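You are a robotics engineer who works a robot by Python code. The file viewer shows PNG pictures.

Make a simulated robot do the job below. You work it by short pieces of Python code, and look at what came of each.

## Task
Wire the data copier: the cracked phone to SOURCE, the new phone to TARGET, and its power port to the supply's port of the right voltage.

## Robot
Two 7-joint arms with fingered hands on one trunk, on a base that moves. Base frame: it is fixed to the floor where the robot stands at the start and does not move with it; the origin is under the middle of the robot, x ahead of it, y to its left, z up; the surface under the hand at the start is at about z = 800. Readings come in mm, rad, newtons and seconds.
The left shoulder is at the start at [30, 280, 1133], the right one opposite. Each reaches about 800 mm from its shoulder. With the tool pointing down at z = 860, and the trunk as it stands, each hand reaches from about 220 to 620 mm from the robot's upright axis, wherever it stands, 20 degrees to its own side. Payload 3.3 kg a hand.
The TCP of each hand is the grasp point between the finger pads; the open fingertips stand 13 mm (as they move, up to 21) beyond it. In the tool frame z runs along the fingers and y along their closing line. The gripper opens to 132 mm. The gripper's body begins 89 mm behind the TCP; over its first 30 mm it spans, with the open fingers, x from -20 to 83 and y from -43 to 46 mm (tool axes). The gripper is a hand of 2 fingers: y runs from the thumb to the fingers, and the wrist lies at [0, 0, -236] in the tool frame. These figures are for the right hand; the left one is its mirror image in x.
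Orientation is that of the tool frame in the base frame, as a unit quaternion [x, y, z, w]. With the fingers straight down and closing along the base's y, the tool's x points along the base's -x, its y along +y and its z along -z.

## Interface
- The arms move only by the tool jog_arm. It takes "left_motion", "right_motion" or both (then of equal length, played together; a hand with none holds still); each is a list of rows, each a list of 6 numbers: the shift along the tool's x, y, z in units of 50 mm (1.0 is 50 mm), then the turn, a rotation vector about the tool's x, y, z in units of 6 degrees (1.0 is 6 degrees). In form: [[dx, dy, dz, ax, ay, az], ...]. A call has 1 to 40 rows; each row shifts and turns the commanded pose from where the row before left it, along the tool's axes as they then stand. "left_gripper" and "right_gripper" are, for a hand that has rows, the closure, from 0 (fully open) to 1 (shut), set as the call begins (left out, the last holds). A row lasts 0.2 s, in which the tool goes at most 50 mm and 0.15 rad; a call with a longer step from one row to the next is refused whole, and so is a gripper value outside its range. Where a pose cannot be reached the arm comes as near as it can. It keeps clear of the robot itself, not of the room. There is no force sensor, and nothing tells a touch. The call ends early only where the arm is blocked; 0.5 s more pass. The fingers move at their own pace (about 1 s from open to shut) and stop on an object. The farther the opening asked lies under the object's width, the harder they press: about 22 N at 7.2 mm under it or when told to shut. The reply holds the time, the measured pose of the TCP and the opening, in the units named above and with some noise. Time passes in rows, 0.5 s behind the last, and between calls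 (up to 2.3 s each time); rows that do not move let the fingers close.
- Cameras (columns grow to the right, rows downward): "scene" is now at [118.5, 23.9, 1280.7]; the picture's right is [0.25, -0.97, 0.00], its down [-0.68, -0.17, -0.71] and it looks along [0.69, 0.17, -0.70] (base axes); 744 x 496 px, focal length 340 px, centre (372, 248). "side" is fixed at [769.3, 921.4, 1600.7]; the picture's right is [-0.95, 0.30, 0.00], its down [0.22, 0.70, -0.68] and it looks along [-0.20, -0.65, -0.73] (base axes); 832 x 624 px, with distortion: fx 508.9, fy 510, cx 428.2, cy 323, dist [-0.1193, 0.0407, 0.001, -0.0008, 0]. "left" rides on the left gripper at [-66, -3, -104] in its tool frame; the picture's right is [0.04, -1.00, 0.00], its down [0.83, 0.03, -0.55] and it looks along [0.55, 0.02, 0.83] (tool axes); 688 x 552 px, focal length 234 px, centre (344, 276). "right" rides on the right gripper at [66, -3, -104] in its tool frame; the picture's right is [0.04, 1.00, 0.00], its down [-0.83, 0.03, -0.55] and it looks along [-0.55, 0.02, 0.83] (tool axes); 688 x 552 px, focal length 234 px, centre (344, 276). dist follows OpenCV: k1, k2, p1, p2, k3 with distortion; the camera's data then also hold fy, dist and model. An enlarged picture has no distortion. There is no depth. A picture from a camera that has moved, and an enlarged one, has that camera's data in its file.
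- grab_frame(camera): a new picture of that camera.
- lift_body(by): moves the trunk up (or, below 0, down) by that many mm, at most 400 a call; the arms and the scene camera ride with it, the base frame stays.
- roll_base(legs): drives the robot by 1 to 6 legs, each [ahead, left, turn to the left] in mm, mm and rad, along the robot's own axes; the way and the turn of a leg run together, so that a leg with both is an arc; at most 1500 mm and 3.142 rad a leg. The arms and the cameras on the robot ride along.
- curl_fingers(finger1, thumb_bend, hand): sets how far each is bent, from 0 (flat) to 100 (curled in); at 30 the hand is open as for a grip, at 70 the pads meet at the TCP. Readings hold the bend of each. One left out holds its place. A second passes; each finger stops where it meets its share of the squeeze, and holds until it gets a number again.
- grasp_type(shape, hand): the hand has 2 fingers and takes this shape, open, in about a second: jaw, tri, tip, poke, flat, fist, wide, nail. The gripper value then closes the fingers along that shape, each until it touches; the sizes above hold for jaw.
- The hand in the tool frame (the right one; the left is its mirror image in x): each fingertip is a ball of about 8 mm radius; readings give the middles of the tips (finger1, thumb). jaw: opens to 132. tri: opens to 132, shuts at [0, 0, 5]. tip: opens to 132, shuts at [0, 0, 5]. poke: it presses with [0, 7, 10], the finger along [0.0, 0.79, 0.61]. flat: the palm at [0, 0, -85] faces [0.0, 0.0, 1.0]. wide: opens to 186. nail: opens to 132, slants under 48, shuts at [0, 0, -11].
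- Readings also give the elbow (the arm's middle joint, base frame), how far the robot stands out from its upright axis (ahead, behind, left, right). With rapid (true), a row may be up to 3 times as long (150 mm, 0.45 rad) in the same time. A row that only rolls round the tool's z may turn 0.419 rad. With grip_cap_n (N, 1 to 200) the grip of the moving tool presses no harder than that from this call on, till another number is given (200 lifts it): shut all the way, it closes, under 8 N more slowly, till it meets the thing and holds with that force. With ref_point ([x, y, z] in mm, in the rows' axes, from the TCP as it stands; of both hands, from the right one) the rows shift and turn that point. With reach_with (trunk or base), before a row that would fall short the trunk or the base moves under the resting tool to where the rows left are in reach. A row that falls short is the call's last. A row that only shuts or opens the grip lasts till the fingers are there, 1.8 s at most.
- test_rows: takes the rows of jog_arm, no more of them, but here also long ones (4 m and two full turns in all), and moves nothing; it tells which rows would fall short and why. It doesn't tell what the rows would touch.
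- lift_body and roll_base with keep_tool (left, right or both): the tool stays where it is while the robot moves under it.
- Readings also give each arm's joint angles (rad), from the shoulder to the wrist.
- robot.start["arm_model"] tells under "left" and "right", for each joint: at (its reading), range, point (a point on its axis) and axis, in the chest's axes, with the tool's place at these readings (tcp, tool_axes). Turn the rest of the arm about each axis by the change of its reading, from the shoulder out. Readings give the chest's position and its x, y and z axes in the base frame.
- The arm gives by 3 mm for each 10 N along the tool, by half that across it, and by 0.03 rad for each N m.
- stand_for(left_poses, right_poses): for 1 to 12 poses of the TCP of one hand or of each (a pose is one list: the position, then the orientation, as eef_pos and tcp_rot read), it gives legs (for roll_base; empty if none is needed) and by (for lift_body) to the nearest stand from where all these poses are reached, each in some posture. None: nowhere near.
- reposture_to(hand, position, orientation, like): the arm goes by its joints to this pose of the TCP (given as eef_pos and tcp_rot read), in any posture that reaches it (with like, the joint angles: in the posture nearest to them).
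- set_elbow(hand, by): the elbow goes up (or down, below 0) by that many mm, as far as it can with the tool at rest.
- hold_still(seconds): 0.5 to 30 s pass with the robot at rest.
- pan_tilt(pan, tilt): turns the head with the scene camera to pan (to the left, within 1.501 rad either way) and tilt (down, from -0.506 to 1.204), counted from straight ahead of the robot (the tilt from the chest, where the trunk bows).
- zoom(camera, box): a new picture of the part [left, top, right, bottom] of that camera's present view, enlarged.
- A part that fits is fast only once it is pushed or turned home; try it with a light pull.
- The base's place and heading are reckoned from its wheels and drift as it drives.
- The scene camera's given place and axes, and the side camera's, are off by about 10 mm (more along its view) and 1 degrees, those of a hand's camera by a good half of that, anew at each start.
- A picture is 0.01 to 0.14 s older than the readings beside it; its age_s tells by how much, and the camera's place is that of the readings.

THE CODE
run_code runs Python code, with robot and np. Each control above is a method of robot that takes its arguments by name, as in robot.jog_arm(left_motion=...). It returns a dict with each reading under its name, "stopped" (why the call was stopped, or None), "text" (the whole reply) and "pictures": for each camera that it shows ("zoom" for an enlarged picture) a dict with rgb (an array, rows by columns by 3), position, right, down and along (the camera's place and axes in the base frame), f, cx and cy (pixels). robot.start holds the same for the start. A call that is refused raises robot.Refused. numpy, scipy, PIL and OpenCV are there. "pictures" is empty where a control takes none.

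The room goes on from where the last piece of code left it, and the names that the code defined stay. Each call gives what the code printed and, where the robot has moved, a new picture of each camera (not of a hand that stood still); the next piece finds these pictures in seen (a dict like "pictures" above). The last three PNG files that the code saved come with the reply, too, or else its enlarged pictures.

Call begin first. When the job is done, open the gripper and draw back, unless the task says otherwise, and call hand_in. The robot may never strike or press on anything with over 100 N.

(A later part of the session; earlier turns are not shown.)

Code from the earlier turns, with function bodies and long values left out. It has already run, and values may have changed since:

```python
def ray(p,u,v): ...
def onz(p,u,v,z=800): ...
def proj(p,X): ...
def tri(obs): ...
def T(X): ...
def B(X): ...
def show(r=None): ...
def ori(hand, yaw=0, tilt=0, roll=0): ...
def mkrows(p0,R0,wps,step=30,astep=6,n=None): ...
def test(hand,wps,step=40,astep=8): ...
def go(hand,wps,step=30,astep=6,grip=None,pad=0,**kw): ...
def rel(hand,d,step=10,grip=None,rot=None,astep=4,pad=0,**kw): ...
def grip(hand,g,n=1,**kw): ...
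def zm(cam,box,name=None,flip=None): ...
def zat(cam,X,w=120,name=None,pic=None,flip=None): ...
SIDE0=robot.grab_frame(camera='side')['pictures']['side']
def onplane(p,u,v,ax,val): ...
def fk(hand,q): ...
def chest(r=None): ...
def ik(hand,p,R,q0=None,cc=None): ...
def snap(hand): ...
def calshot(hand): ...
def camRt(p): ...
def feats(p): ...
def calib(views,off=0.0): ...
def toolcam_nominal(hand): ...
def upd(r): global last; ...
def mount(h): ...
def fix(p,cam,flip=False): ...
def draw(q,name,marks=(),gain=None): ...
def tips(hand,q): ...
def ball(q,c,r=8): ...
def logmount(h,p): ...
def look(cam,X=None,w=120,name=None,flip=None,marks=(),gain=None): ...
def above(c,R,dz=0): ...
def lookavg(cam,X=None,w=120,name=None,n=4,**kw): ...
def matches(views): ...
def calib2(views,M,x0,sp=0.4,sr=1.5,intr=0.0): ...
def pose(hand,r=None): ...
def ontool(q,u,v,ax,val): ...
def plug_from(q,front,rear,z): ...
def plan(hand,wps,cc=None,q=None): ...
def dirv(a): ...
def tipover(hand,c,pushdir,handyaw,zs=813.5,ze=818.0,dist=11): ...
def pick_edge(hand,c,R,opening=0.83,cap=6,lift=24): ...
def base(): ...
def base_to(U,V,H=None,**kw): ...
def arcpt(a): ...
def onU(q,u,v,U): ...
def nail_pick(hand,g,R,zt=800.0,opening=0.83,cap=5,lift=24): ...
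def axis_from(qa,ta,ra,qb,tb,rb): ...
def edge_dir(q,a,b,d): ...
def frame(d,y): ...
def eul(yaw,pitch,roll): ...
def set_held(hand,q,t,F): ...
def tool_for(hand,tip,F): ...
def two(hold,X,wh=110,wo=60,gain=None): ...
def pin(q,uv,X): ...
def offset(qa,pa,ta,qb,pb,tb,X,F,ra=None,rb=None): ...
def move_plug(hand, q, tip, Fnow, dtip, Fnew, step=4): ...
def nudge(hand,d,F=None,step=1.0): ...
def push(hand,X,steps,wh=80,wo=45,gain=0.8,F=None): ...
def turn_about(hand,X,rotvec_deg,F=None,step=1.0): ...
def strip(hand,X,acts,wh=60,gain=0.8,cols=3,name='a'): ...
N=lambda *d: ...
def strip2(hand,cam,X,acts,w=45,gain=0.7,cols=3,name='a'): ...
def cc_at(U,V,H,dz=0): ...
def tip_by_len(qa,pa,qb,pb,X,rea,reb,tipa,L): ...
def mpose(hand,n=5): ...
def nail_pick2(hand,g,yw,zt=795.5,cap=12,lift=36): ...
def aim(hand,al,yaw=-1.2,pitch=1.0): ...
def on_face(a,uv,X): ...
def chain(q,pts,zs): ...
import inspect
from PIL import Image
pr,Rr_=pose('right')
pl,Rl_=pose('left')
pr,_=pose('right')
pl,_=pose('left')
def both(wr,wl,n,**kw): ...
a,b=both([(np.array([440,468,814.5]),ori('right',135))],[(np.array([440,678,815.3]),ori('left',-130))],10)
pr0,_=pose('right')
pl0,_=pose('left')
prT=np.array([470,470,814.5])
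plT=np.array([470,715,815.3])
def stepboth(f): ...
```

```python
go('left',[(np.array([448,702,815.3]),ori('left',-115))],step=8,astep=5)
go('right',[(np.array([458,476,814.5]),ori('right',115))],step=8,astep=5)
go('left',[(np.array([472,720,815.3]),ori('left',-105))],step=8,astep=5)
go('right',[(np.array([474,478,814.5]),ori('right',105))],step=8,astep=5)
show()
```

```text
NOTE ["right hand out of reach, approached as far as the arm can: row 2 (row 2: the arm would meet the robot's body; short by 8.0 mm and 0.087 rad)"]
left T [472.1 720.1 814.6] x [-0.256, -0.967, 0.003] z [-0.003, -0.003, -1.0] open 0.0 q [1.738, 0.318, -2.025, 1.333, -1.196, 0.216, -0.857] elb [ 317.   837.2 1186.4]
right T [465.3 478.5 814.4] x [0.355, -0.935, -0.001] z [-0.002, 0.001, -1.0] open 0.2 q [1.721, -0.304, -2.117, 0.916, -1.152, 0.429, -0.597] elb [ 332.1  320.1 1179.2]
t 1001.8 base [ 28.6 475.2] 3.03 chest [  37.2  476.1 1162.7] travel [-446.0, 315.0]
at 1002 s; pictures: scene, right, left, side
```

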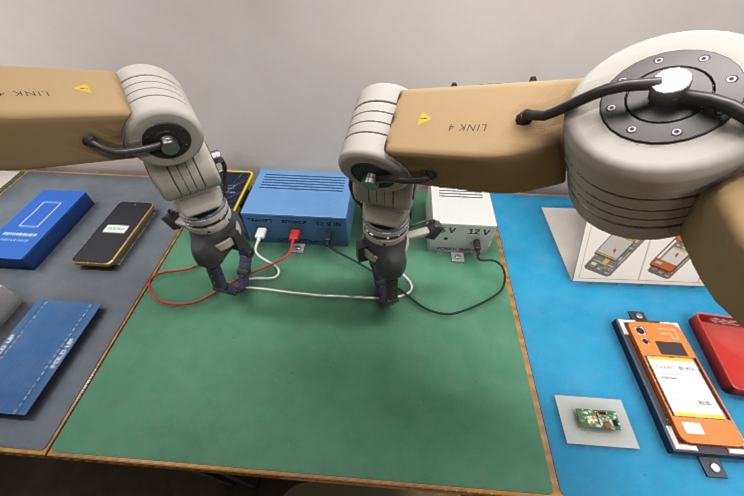

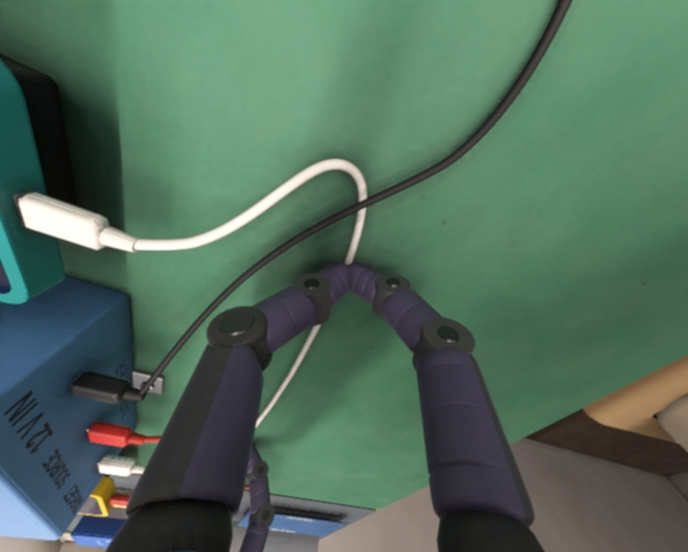

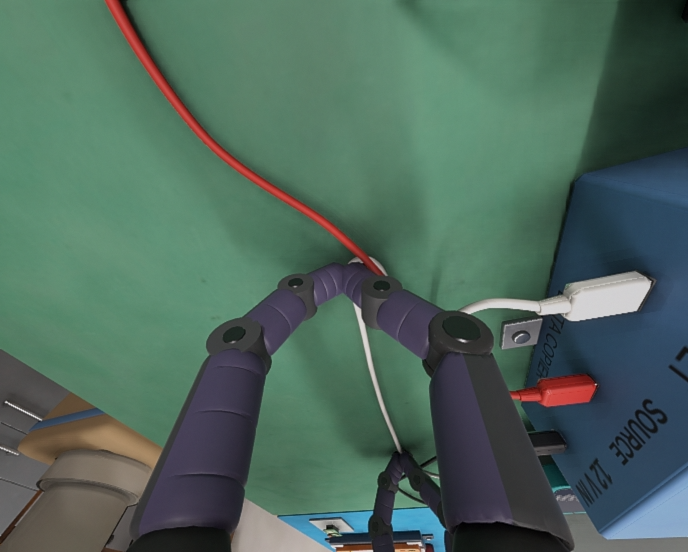

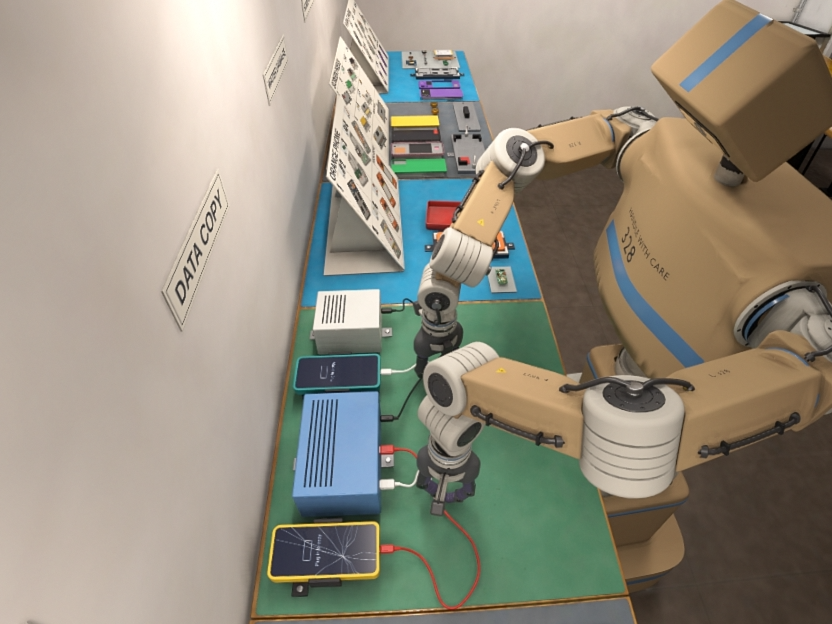

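```python
go('right',[(np.array([478,460,814.5]),ori('right',110))],step=7,astep=5)
go('left',[(np.array([482,722,815.3]),ori('left',-105))],step=7,astep=5)
grip('right',0.87,n=3); grip('left',0.87,n=3)
rel('right',[0,0,20],step=7); rel('left',[0,0,20],step=7)
show()
```

```text
left T [482.4 723.7 834.2] x [-0.258, -0.966, -0.002] z [0.004, 0.001, -1.0] open 17.8 q [1.778, 0.312, -2.023, 1.306, -1.225, 0.253, -0.887] elb [ 314.6  838.4 1197.9]
right T [479.2 460.9 832.6] x [0.339, -0.941, 0.003] z [0.006, -0.001, -1.0] open 15.8 q [1.765, -0.253, -2.105, 0.942, -1.175, 0.445, -0.614] elb [ 336.   307.5 1189.7]
t 1009.3 base [ 28.6 475.2] 3.03 chest [  37.4  477.1 1162.5] travel [-446.0, 315.0]
at 1009 s; pictures: scene, right, left, side
```

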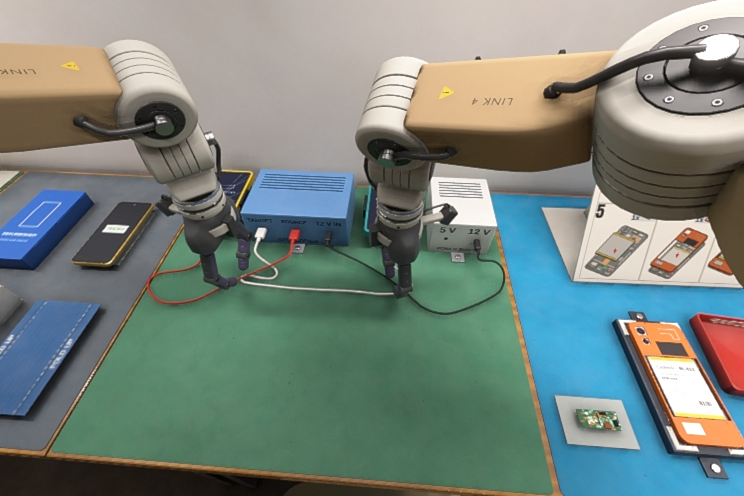

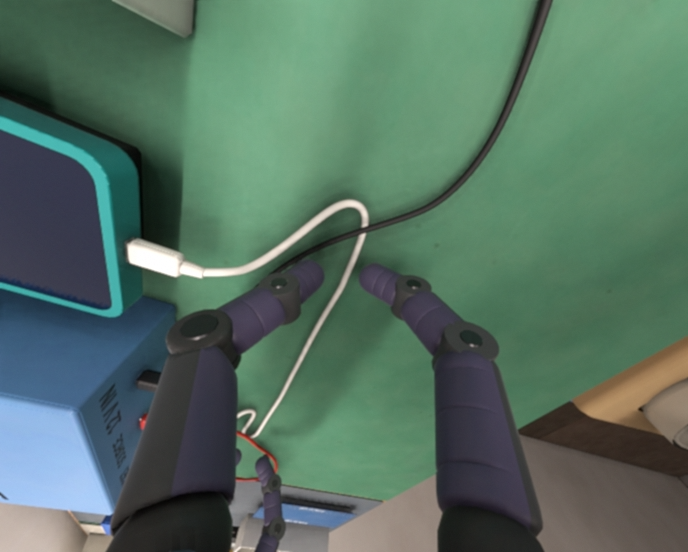

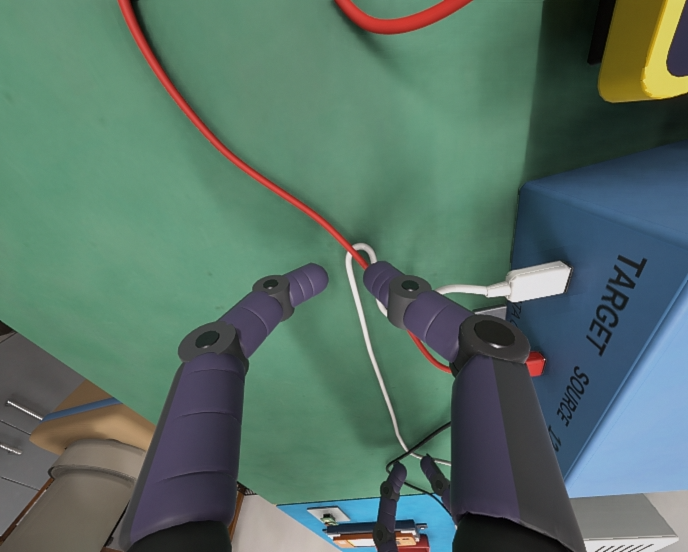

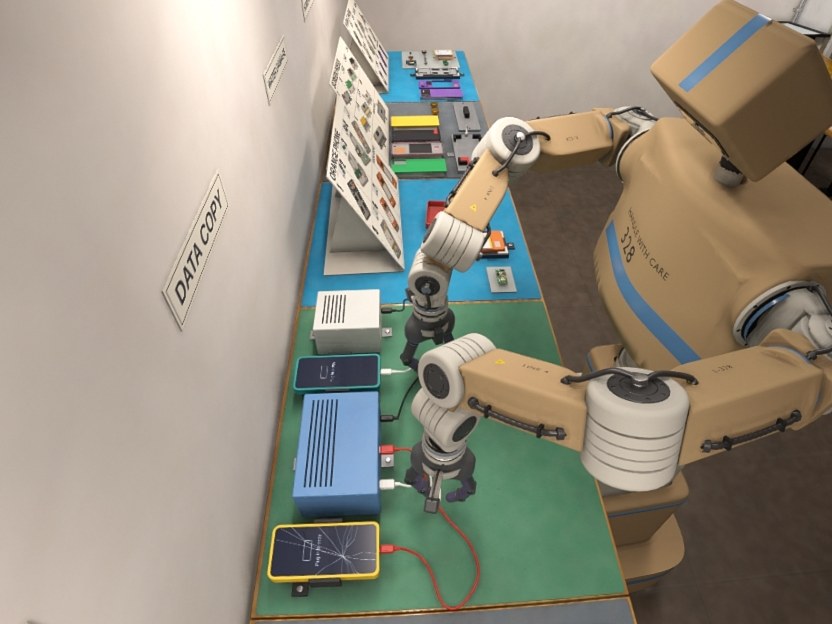

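```python
rel('left',[-40,20,110],step=25)
go('right',[(np.array([445,420,900.]),ori('right',100))],step=20)
go('right',[(np.array([440,385,880.]),ori('right',90))],step=20)
show()
q2=look('right',np.array([460,385,803.]),w=420,name='r1',marks=[np.array([440,385,803.]),np.array([500,385,803.])])
```

```text
left T [442.  743.6 944.6] x [-0.26, -0.966, -0.005] z [0.004, 0.004, -1.0] open 17.8 q [2.14, 0.436, -2.103, 1.637, -1.251, 0.452, -0.742] elb [ 275.   871.2 1291.6]
right T [438.5 384.5 881.3] x [0.002, -1.0, 0.003] z [-0.002, -0.003, -1.0] open 15.8 q [1.911, 0.117, -1.95, 1.555, -1.234, 0.305, -0.082] elb [ 349.3  203.4 1240.7]
t 1013.0 base [ 28.6 475.2] 3.03 chest [  37.6  475.9 1162.6] travel [-446.0, 315.0]
at 1013 s; pictures: scene, right, left, side, r1.png
```

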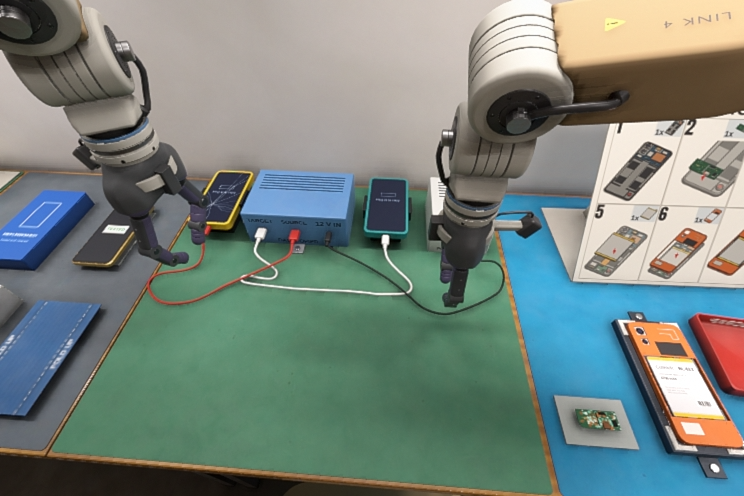

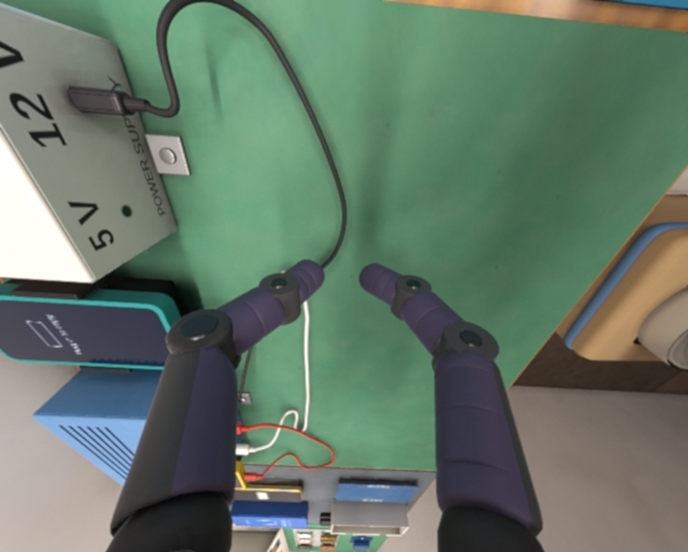

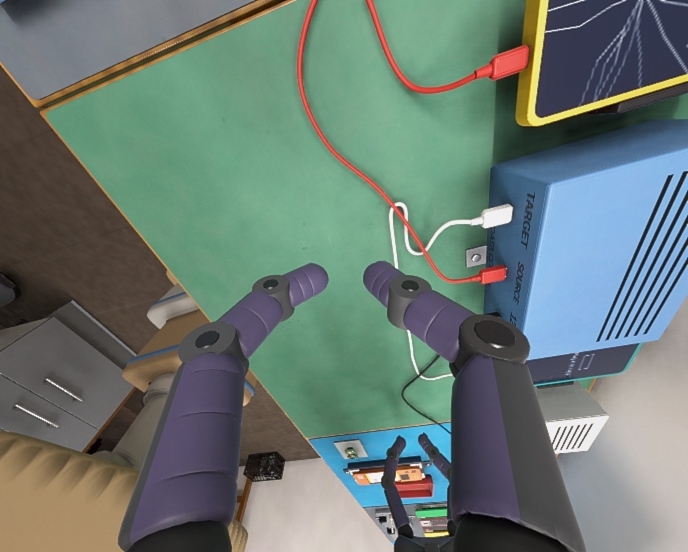

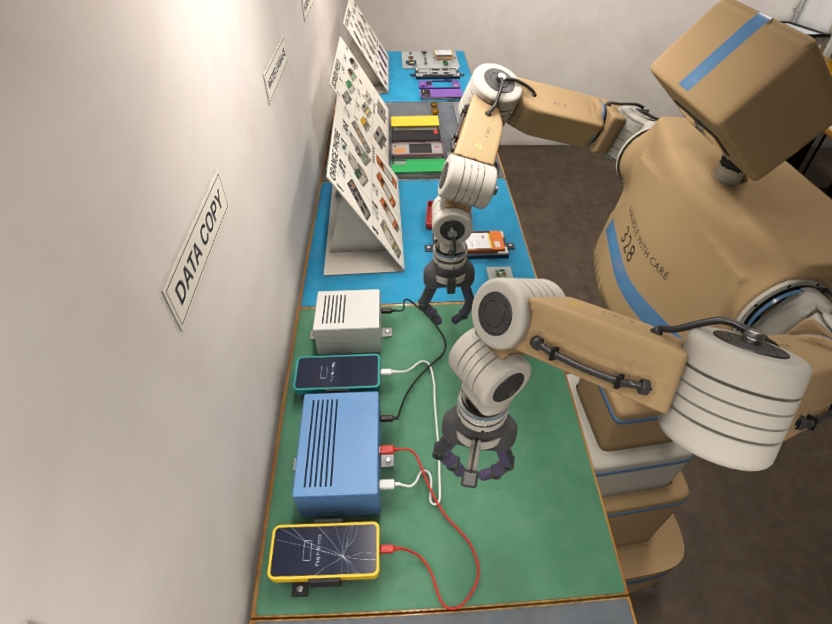

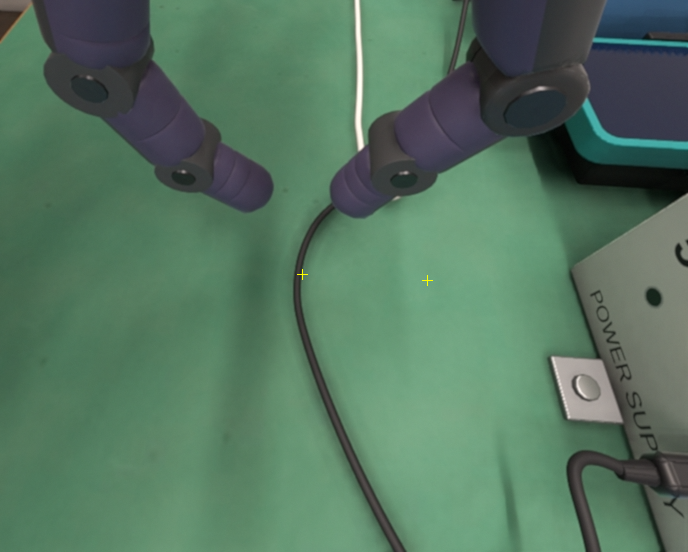

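```python
go('right',[(np.array([438,385,826.]),ori('right',90))],step=20,grip=0.83)
go('right',[(np.array([438,385,814.]),ori('right',90))],step=6)
grip('right',1.0,n=5,grip_cap_n=5)
go('right',[(np.array([492,378,814.5]),ori('right',90))],step=8)
grip('right',0.87,n=3)
rel('right',[0,0,20],step=7)
rel('right',[-30,0,70],step=20)
show()
```

```text
left T [442.8 743.6 945.5] x [-0.26, -0.966, -0.005] z [0.004, 0.004, -1.0] open 17.8 q [2.133, 0.435, -2.105, 1.635, -1.246, 0.447, -0.742] elb [ 273.2  870.3 1291.3]
right T [463.  378.8 902.8] x [-0.001, -1.0, -0.002] z [0.004, 0.002, -1.0] open 17.5 q [1.955, 0.105, -1.979, 1.445, -1.243, 0.384, -0.18] elb [ 346.   205.8 1251.3]
t 1022.4 base [ 28.6 475.2] 3.03 chest [  36.9  476.4 1165.2] travel [-446.0, 315.0]
at 1022 s; pictures: scene, right, side
```

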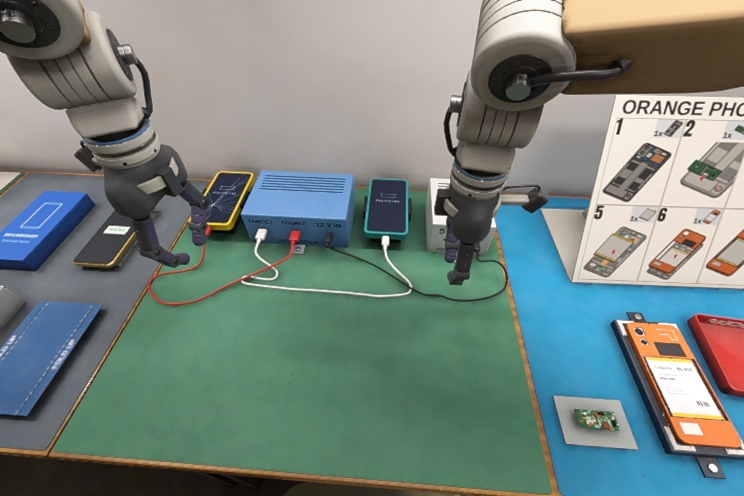

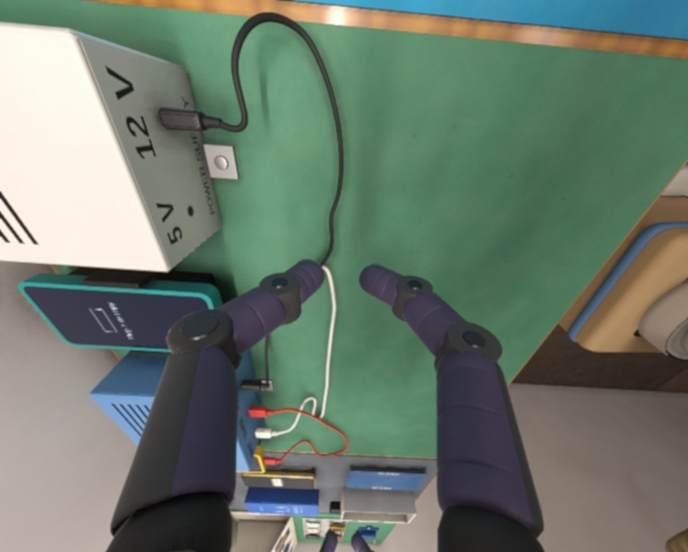

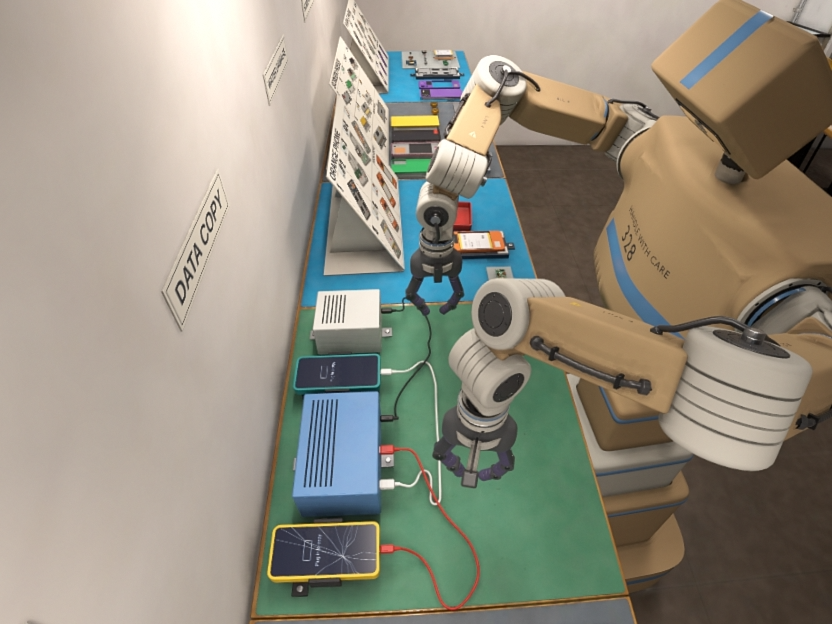

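```python
def sidez(tag):
    out={}
    ims=[]
    for k,box in enumerate([(350,290,450,390),(350,400,450,500),(350,480,450,580)]):
        r=robot.zoom(camera='side',box=list(box))
        p=r['pictures']['zoom']; out[k]=p
        Image.fromarray(p['rgb']).save(f'sz_{tag}{k}.png')
    return out
SZ1=sidez('a')
print(SZ1[0]['rgb'].shape)
```

```text
(627, 832, 3)
at 1022 s; pictures: sz_a0.png, sz_a1.png, sz_a2.png
```

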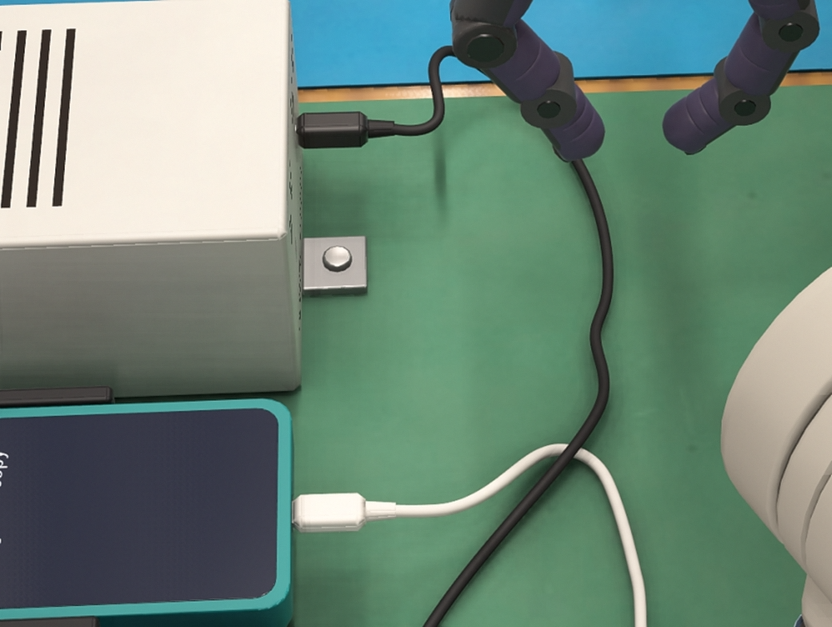

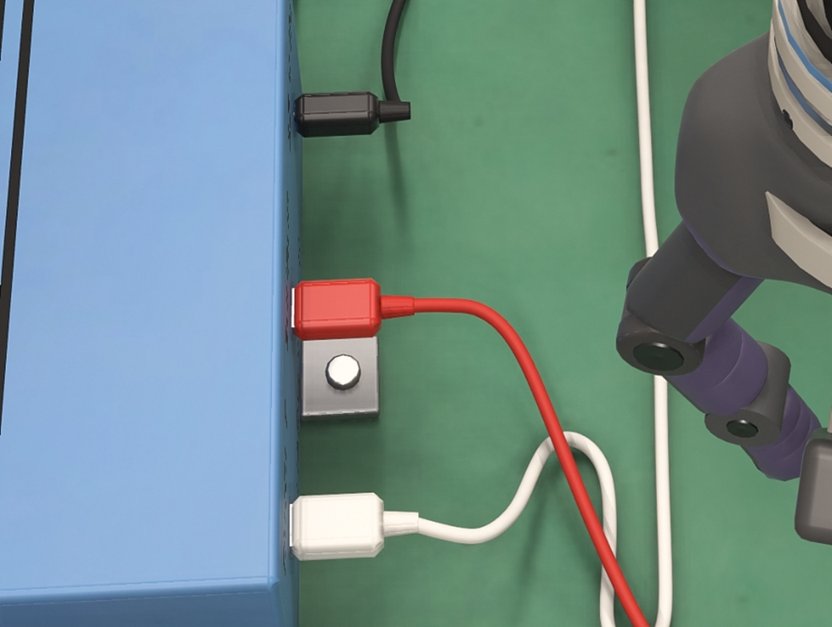

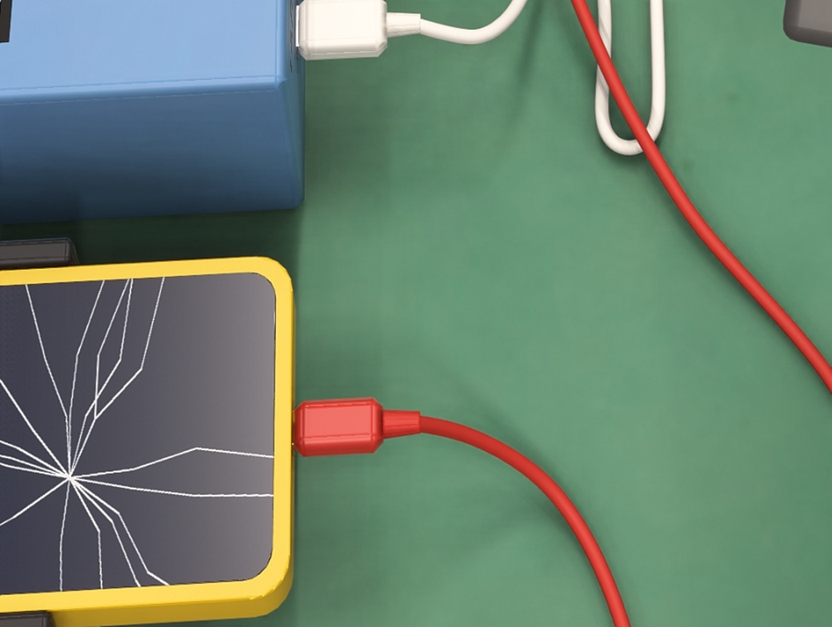

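```python
go('left',[(np.array([380,780,990.]),ori('left',-90)),(np.array([260,860,1000.]),ori('left',-60))],step=30,grip=0.8)
go('right',[(np.array([420,300,1010.]),ori('right',90))],step=30,grip=0.5)
upd(robot.lift_body(by=132))
show()
import io,contextlib
help(plan)
```

```text
left T [ 259.5  859.2 1132.8] x [0.504, -0.864, -0.004] z [-0.003, 0.003, -1.0] open 26.9 q [2.697, 1.059, -2.241, 2.395, -1.468, 0.581, 0.087] elb [ 105.3 1003.4 1434.6]
right T [ 418.9  300.9 1141. ] x [0.0, -1.0, 0.0] z [0.0, 0.0, -1.0] open 65.1 q [2.168, 0.394, -1.833, 1.735, -1.461, 0.525, -0.218] elb [ 302.9  122.6 1441.9]
t 1028.1 base [ 28.6 475.2] 3.03 chest [  30.7  475.8 1293.6] travel [-578.0, 183.0]
Help on function plan:

plan(hand, wps, cc=None, q=None)
at 1028 s; pictures: scene, right, left, side
```

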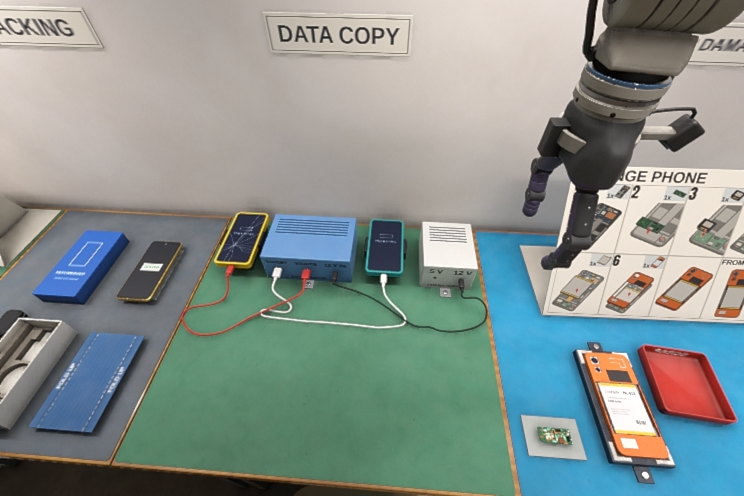

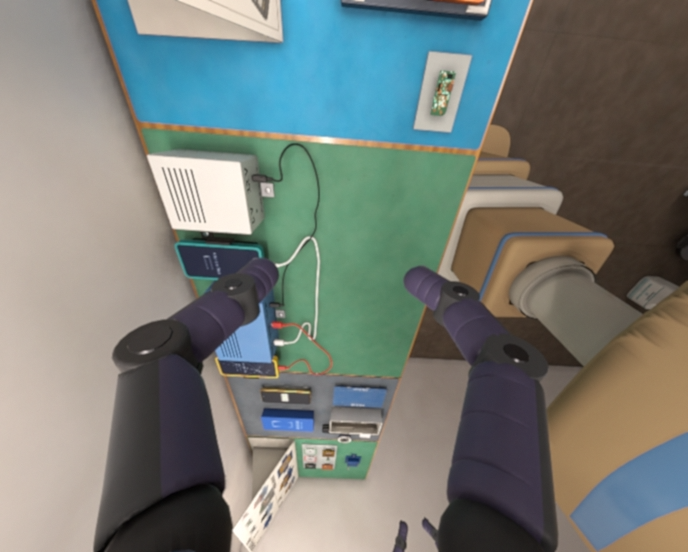

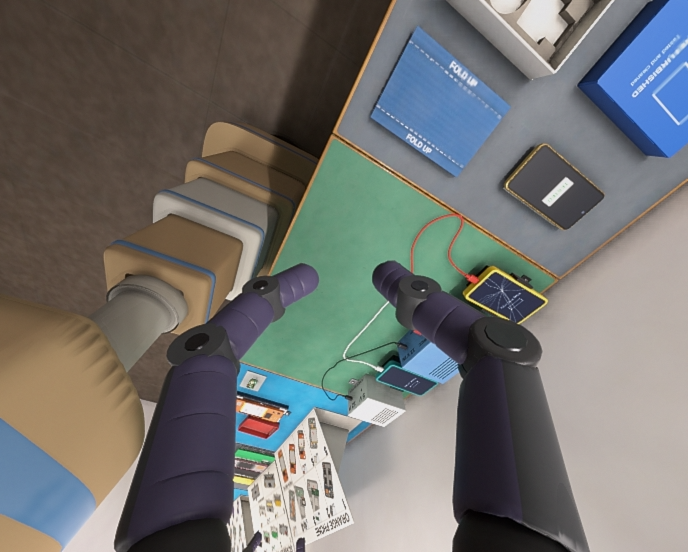

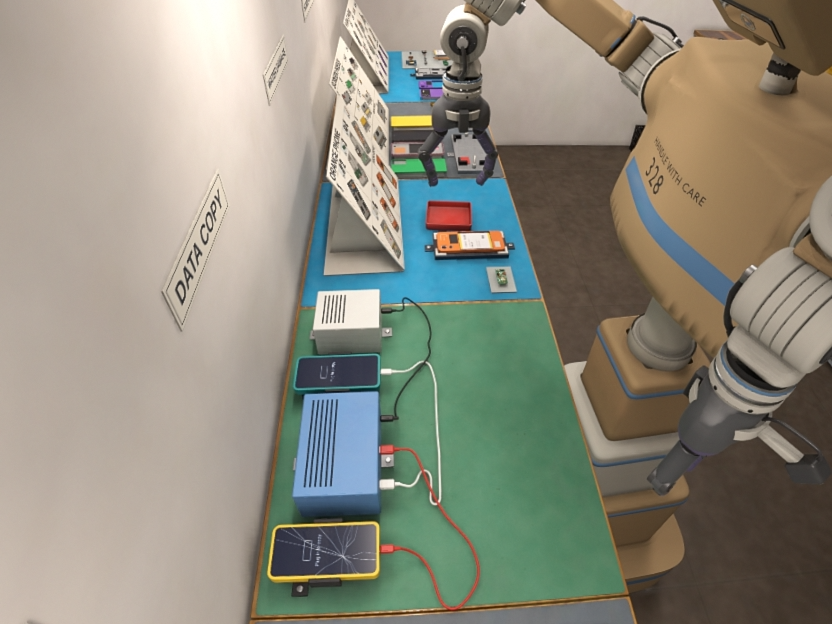

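```python
base_to(20,212,22)
show()
print(type(SIDE0), SIDE0.keys() if isinstance(SIDE0,dict) else SIDE0.shape)
Image.fromarray(SIDE0['rgb']).save('side0.png')
Image.fromarray(robot.start['pictures']['scene']['rgb']).save('scene0.png')
```

```text
base [ 13.6 216.6  21.9]
left T [ 115.7  655.8 1133.3] x [0.753, -0.658, -0.004] z [-0.003, 0.003, -1.0] open 26.9 q [2.698, 1.056, -2.239, 2.395, -1.466, 0.585, 0.091] elb [ -79.6  741.6 1432.6]
right T [ 445.3  179.6 1141.3] x [0.319, -0.948, -0.001] z [0.001, 0.002, -1.0] open 65.1 q [2.169, 0.396, -1.833, 1.735, -1.463, 0.527, -0.218] elb [ 392.8  -28.2 1445.4]
t 1031.1 base [ 13.6 216.6] 21.88 chest [  20.4  220.3 1294.4] travel [-575.0, 185.0]
<class 'dict'> dict_keys(['position', 'right', 'down', 'along', 'f', 'cx', 'cy', 'fy', 'dist', 'model', 'age_s', 'rgb'])
at 1031 s; pictures: scene, right, left, side, side0.png, scene0.png
```

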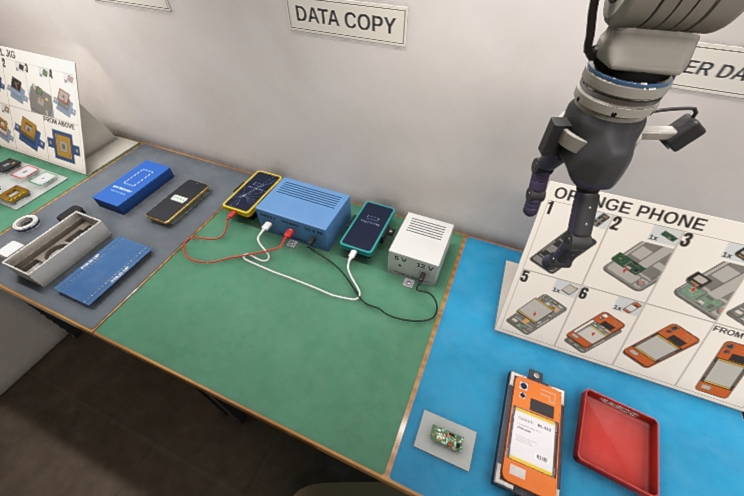

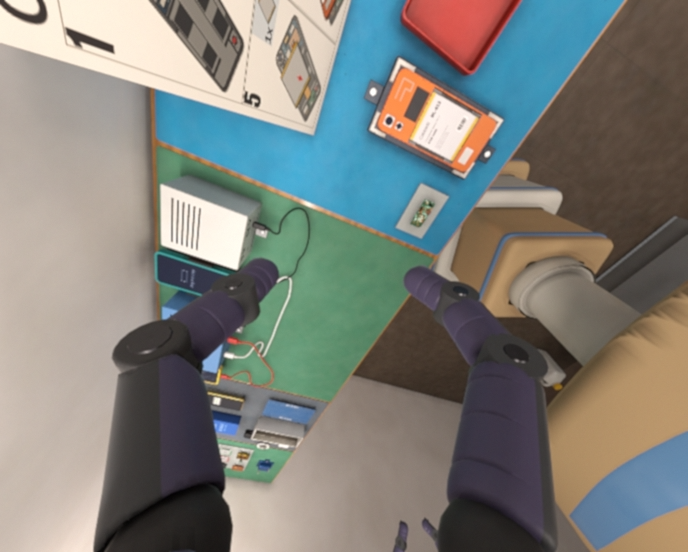

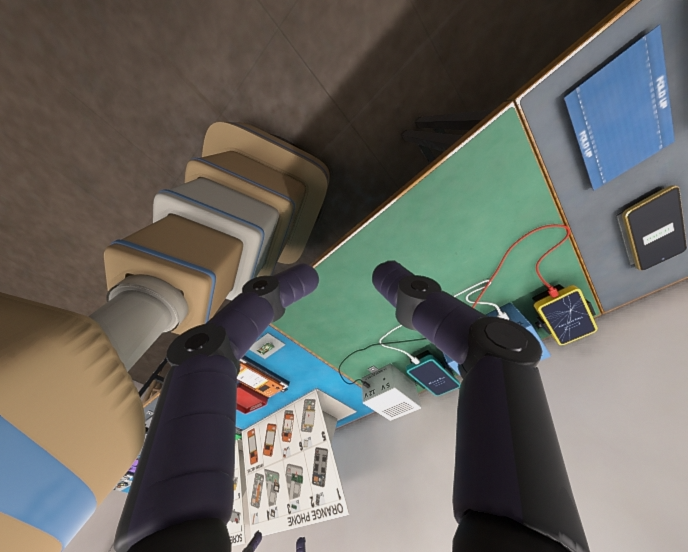

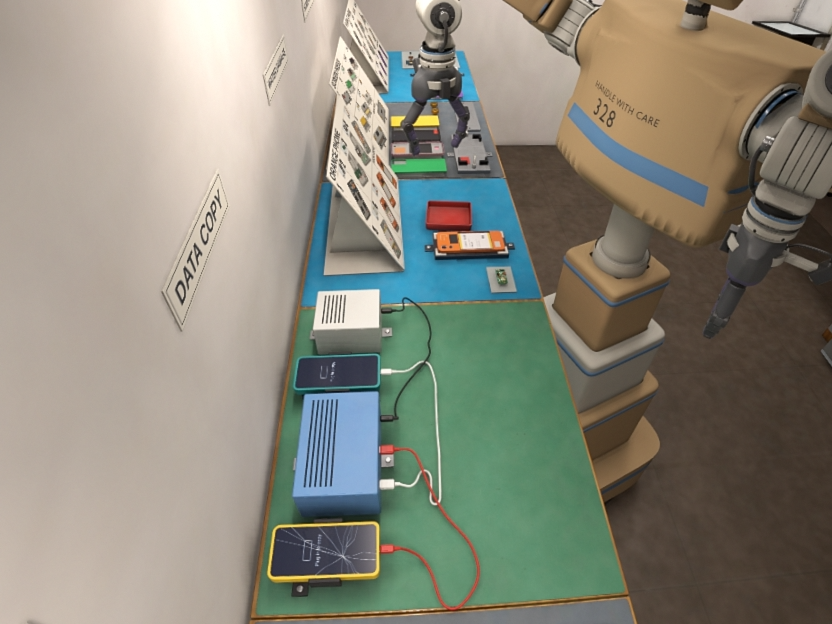

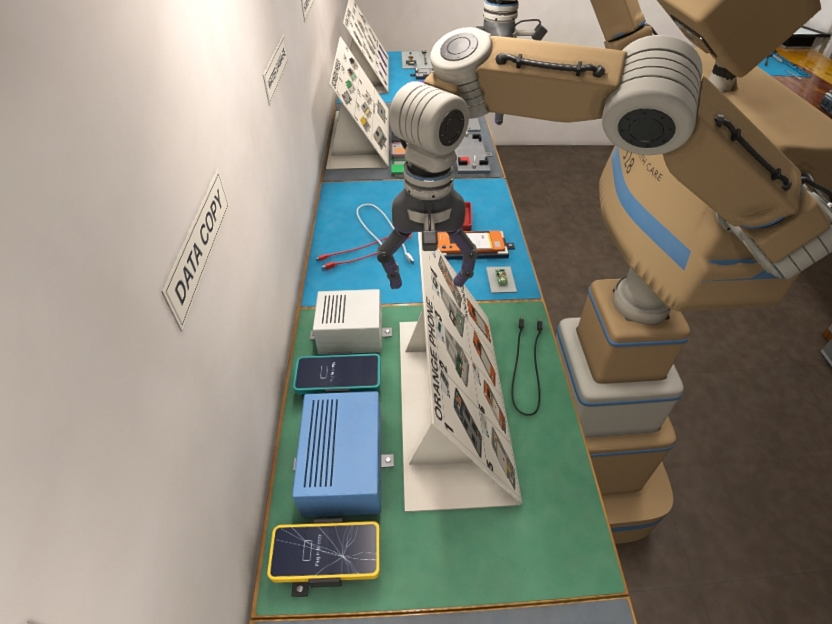

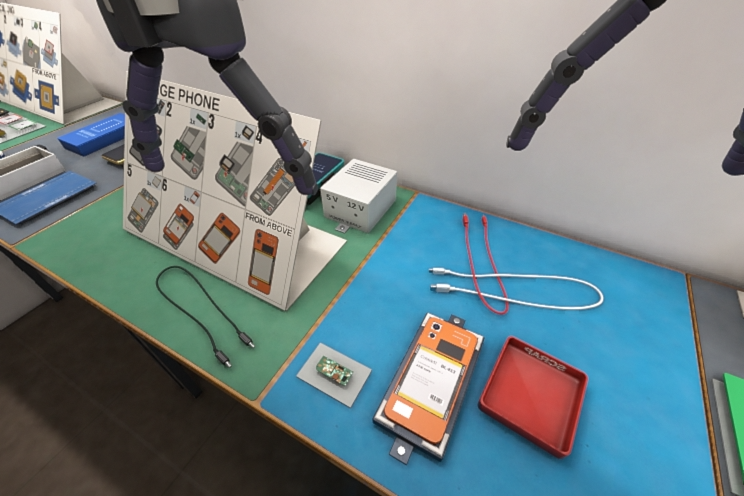

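```python
R90=ori('right',90)
go('right',[(np.array([520,-20,1140.]),R90)],step=30,grip=0.45)
print(plan('right',[(np.array([600,-61,1120.]),R90),(np.array([652,-61,1100.]),R90),(np.array([652,-61,1046.]),R90),(np.array([600,-61,1075.]),R90),(np.array([565,-61,1085.]),R90),(np.array([565,-61,1140.]),R90)]))
upd(robot.pan_tilt(pan=-0.8,tilt=0.6))
show()
qs=look('scene',np.array([620,-61,950.]),w=600,name='s1',marks=[np.array([652,-61,1046.]),np.array([515,151,803.]),np.array([515,-273,803.]),np.array([674,151,1069.]),np.array([674,-273,1069.])])
```

```text
[ 600.  -61. 1120.] 0.0 [2.26, 0.64, -2.54, 1.14, -1.34, 0.69, -0.88] elb [ 391. -111. 1428.] wr [ 600.  -61. 1356.]
[ 652.  -61. 1100.] 7.7 [1.96, 0.46, -2.54, 0.55, -1.44, 0.83, -1.2] elb [ 423.  -47. 1373.] wr [ 641.  -61. 1335.]
[ 652.  -61. 1046.] 1.0 [1.83, 0.45, -2.54, 0.49, -1.33, 0.85, -1.16] elb [ 431.  -41. 1337.] wr [ 651.  -61. 1282.]
[ 600.  -61. 1075.] 0.0 [2.11, 0.74, -2.34, 1.16, -1.37, 0.51, -0.87] elb [ 401. -127. 1393.] wr [ 600.  -61. 1311.]
[ 565.  -61. 1085.] 0.0 [2.21, 0.85, -2.29, 1.42, -1.42, 0.42, -0.74] elb [ 384. -161. 1401.] wr [ 565.  -61. 1321.]
[ 565.  -61. 1140.] 0.0 [2.38, 0.75, -2.45, 1.36, -1.44, 0.6, -0.79] elb [ 371. -143. 1441.] wr [ 565.  -61. 1376.]
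[ 2.4  0.7 -2.5  1.4 -1.4  0.6 -0.8]
left T [ 114.6  655.2 1134. ] x [0.753, -0.658, -0.005] z [-0.003, 0.005, -1.0] open 26.9 q [2.698, 1.058, -2.239, 2.393, -1.468, 0.585, 0.089] elb [ -79.5  743.2 1432.1]
right T [ 519.   -20.1 1140.7] x [-0.001, -1.0, 0.0] z [0.0, 0.0, -1.0] open 72.2 q [2.456, 0.799, -2.354, 1.695, -1.421, 0.55, -0.487] elb [ 355.2 -159.3 1449.4]
t 1034.8 base [ 13.6 216.6] 21.83 chest [  22.7  219.6 1293.2] travel [-575.0, 185.0]
at 1035 s; pictures: scene, right, side, s1.png
```

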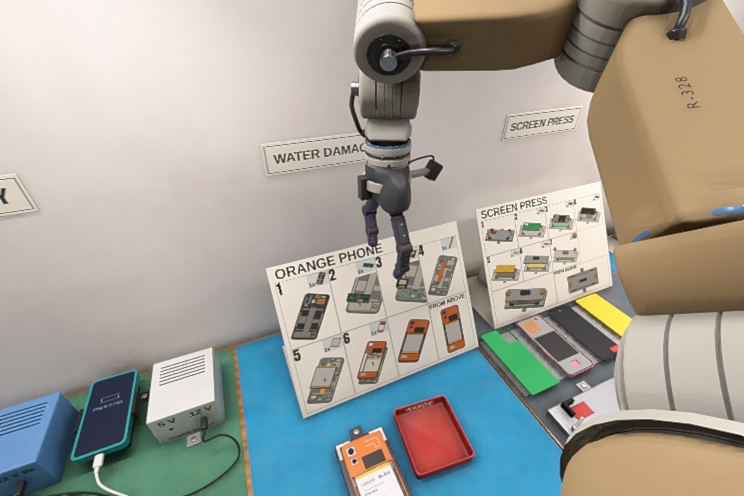

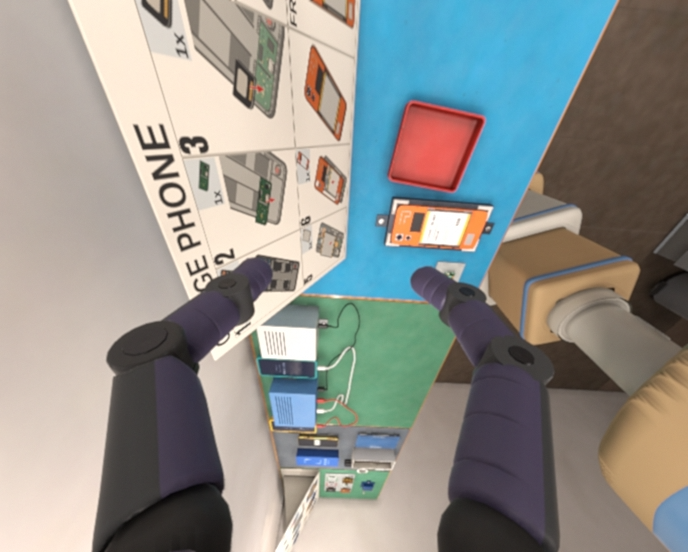

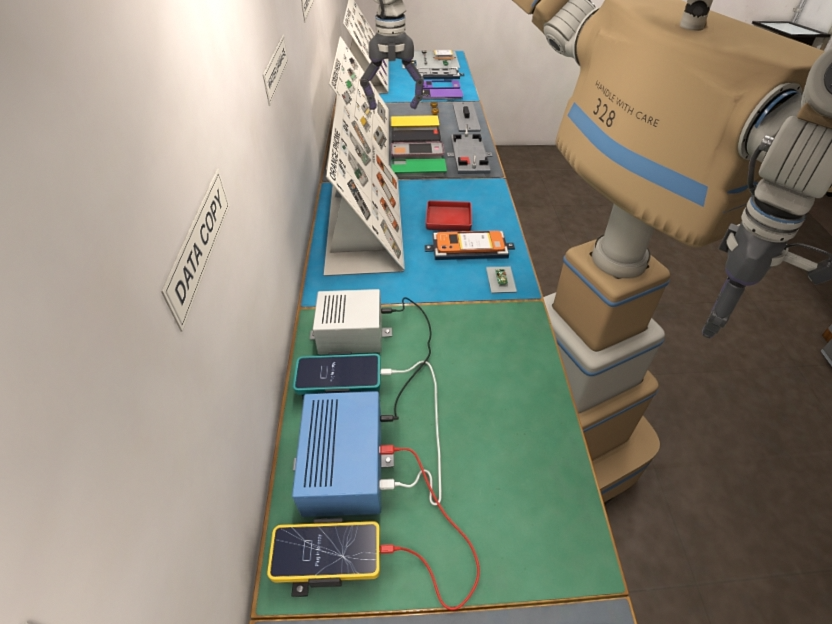

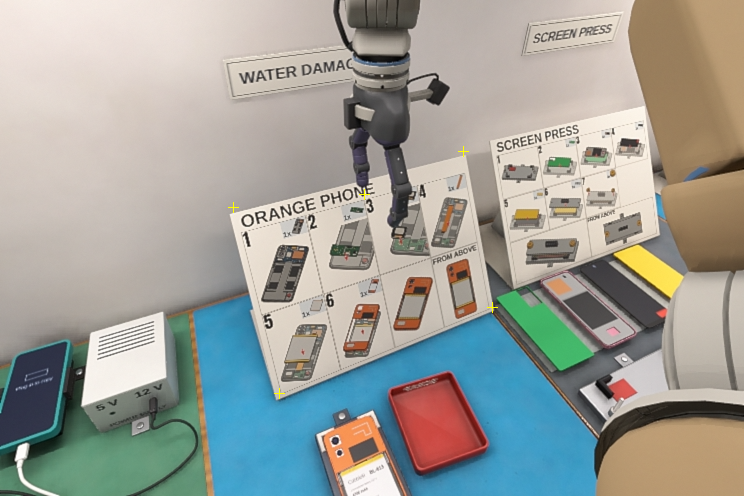

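```python
for n,(u,v,z) in dict(TL=(229,214,1069),TR=(465,155,1069),BL=(277,399,803),BR=(494,307,803)).items():
    print(n, onz(qs,u,v,z=z))
qh=look('right',None,name='r1',flip=False)
print('hand TL',onz(qh,214,361,z=1069),'edge',onz(qh,64,0,z=1069),'BL',onz(qh,346,259,z=803),'bottom edge',onz(qh,361,0,z=803))
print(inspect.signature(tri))
```

```text
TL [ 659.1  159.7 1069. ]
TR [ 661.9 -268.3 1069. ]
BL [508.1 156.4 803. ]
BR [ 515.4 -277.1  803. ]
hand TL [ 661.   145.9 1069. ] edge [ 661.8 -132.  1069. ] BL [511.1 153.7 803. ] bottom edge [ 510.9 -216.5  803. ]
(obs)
at 1035 s; pictures: r1.png
```

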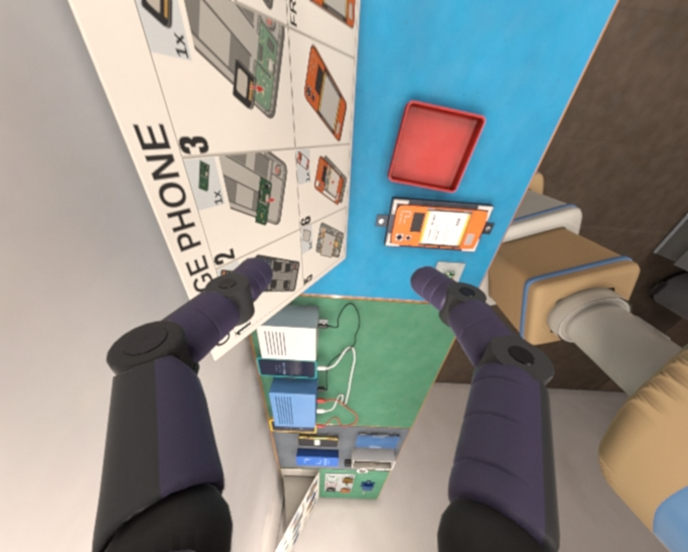

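```python
base_to(26,214,22)
go('right',[(np.array([600,-59,1115.]),R90),(np.array([645,-59,1098.]),R90)],step=20,grip=0.45)
show()
qh=look('right',None,name='r1',flip=False,marks=[np.array([663,-59,1067.]),np.array([663,150,1067.]),np.array([511,153,803.])])
```

```text
base [ 30.5 217.   22. ]
left T [ 126.7  653.1 1134. ] x [0.753, -0.658, -0.005] z [-0.003, 0.005, -1.0] open 26.9 q [2.7, 1.059, -2.239, 2.396, -1.468, 0.585, 0.091] elb [ -66.6  740.7 1431.3]
right T [ 642.9  -55.2 1098.5] x [0.0, -1.0, 0.0] z [0.0, 0.0, -1.0] open 72.2 q [2.1, 0.541, -2.562, 0.873, -1.318, 0.778, -0.981] elb [ 420.   -77.  1401.1]
t 1038.7 base [ 30.4 217.1] 22.0 chest [  33.4  217.5 1293.6] travel [-575.0, 186.0]
at 1039 s; pictures: scene, right, left, side, r1.png
```

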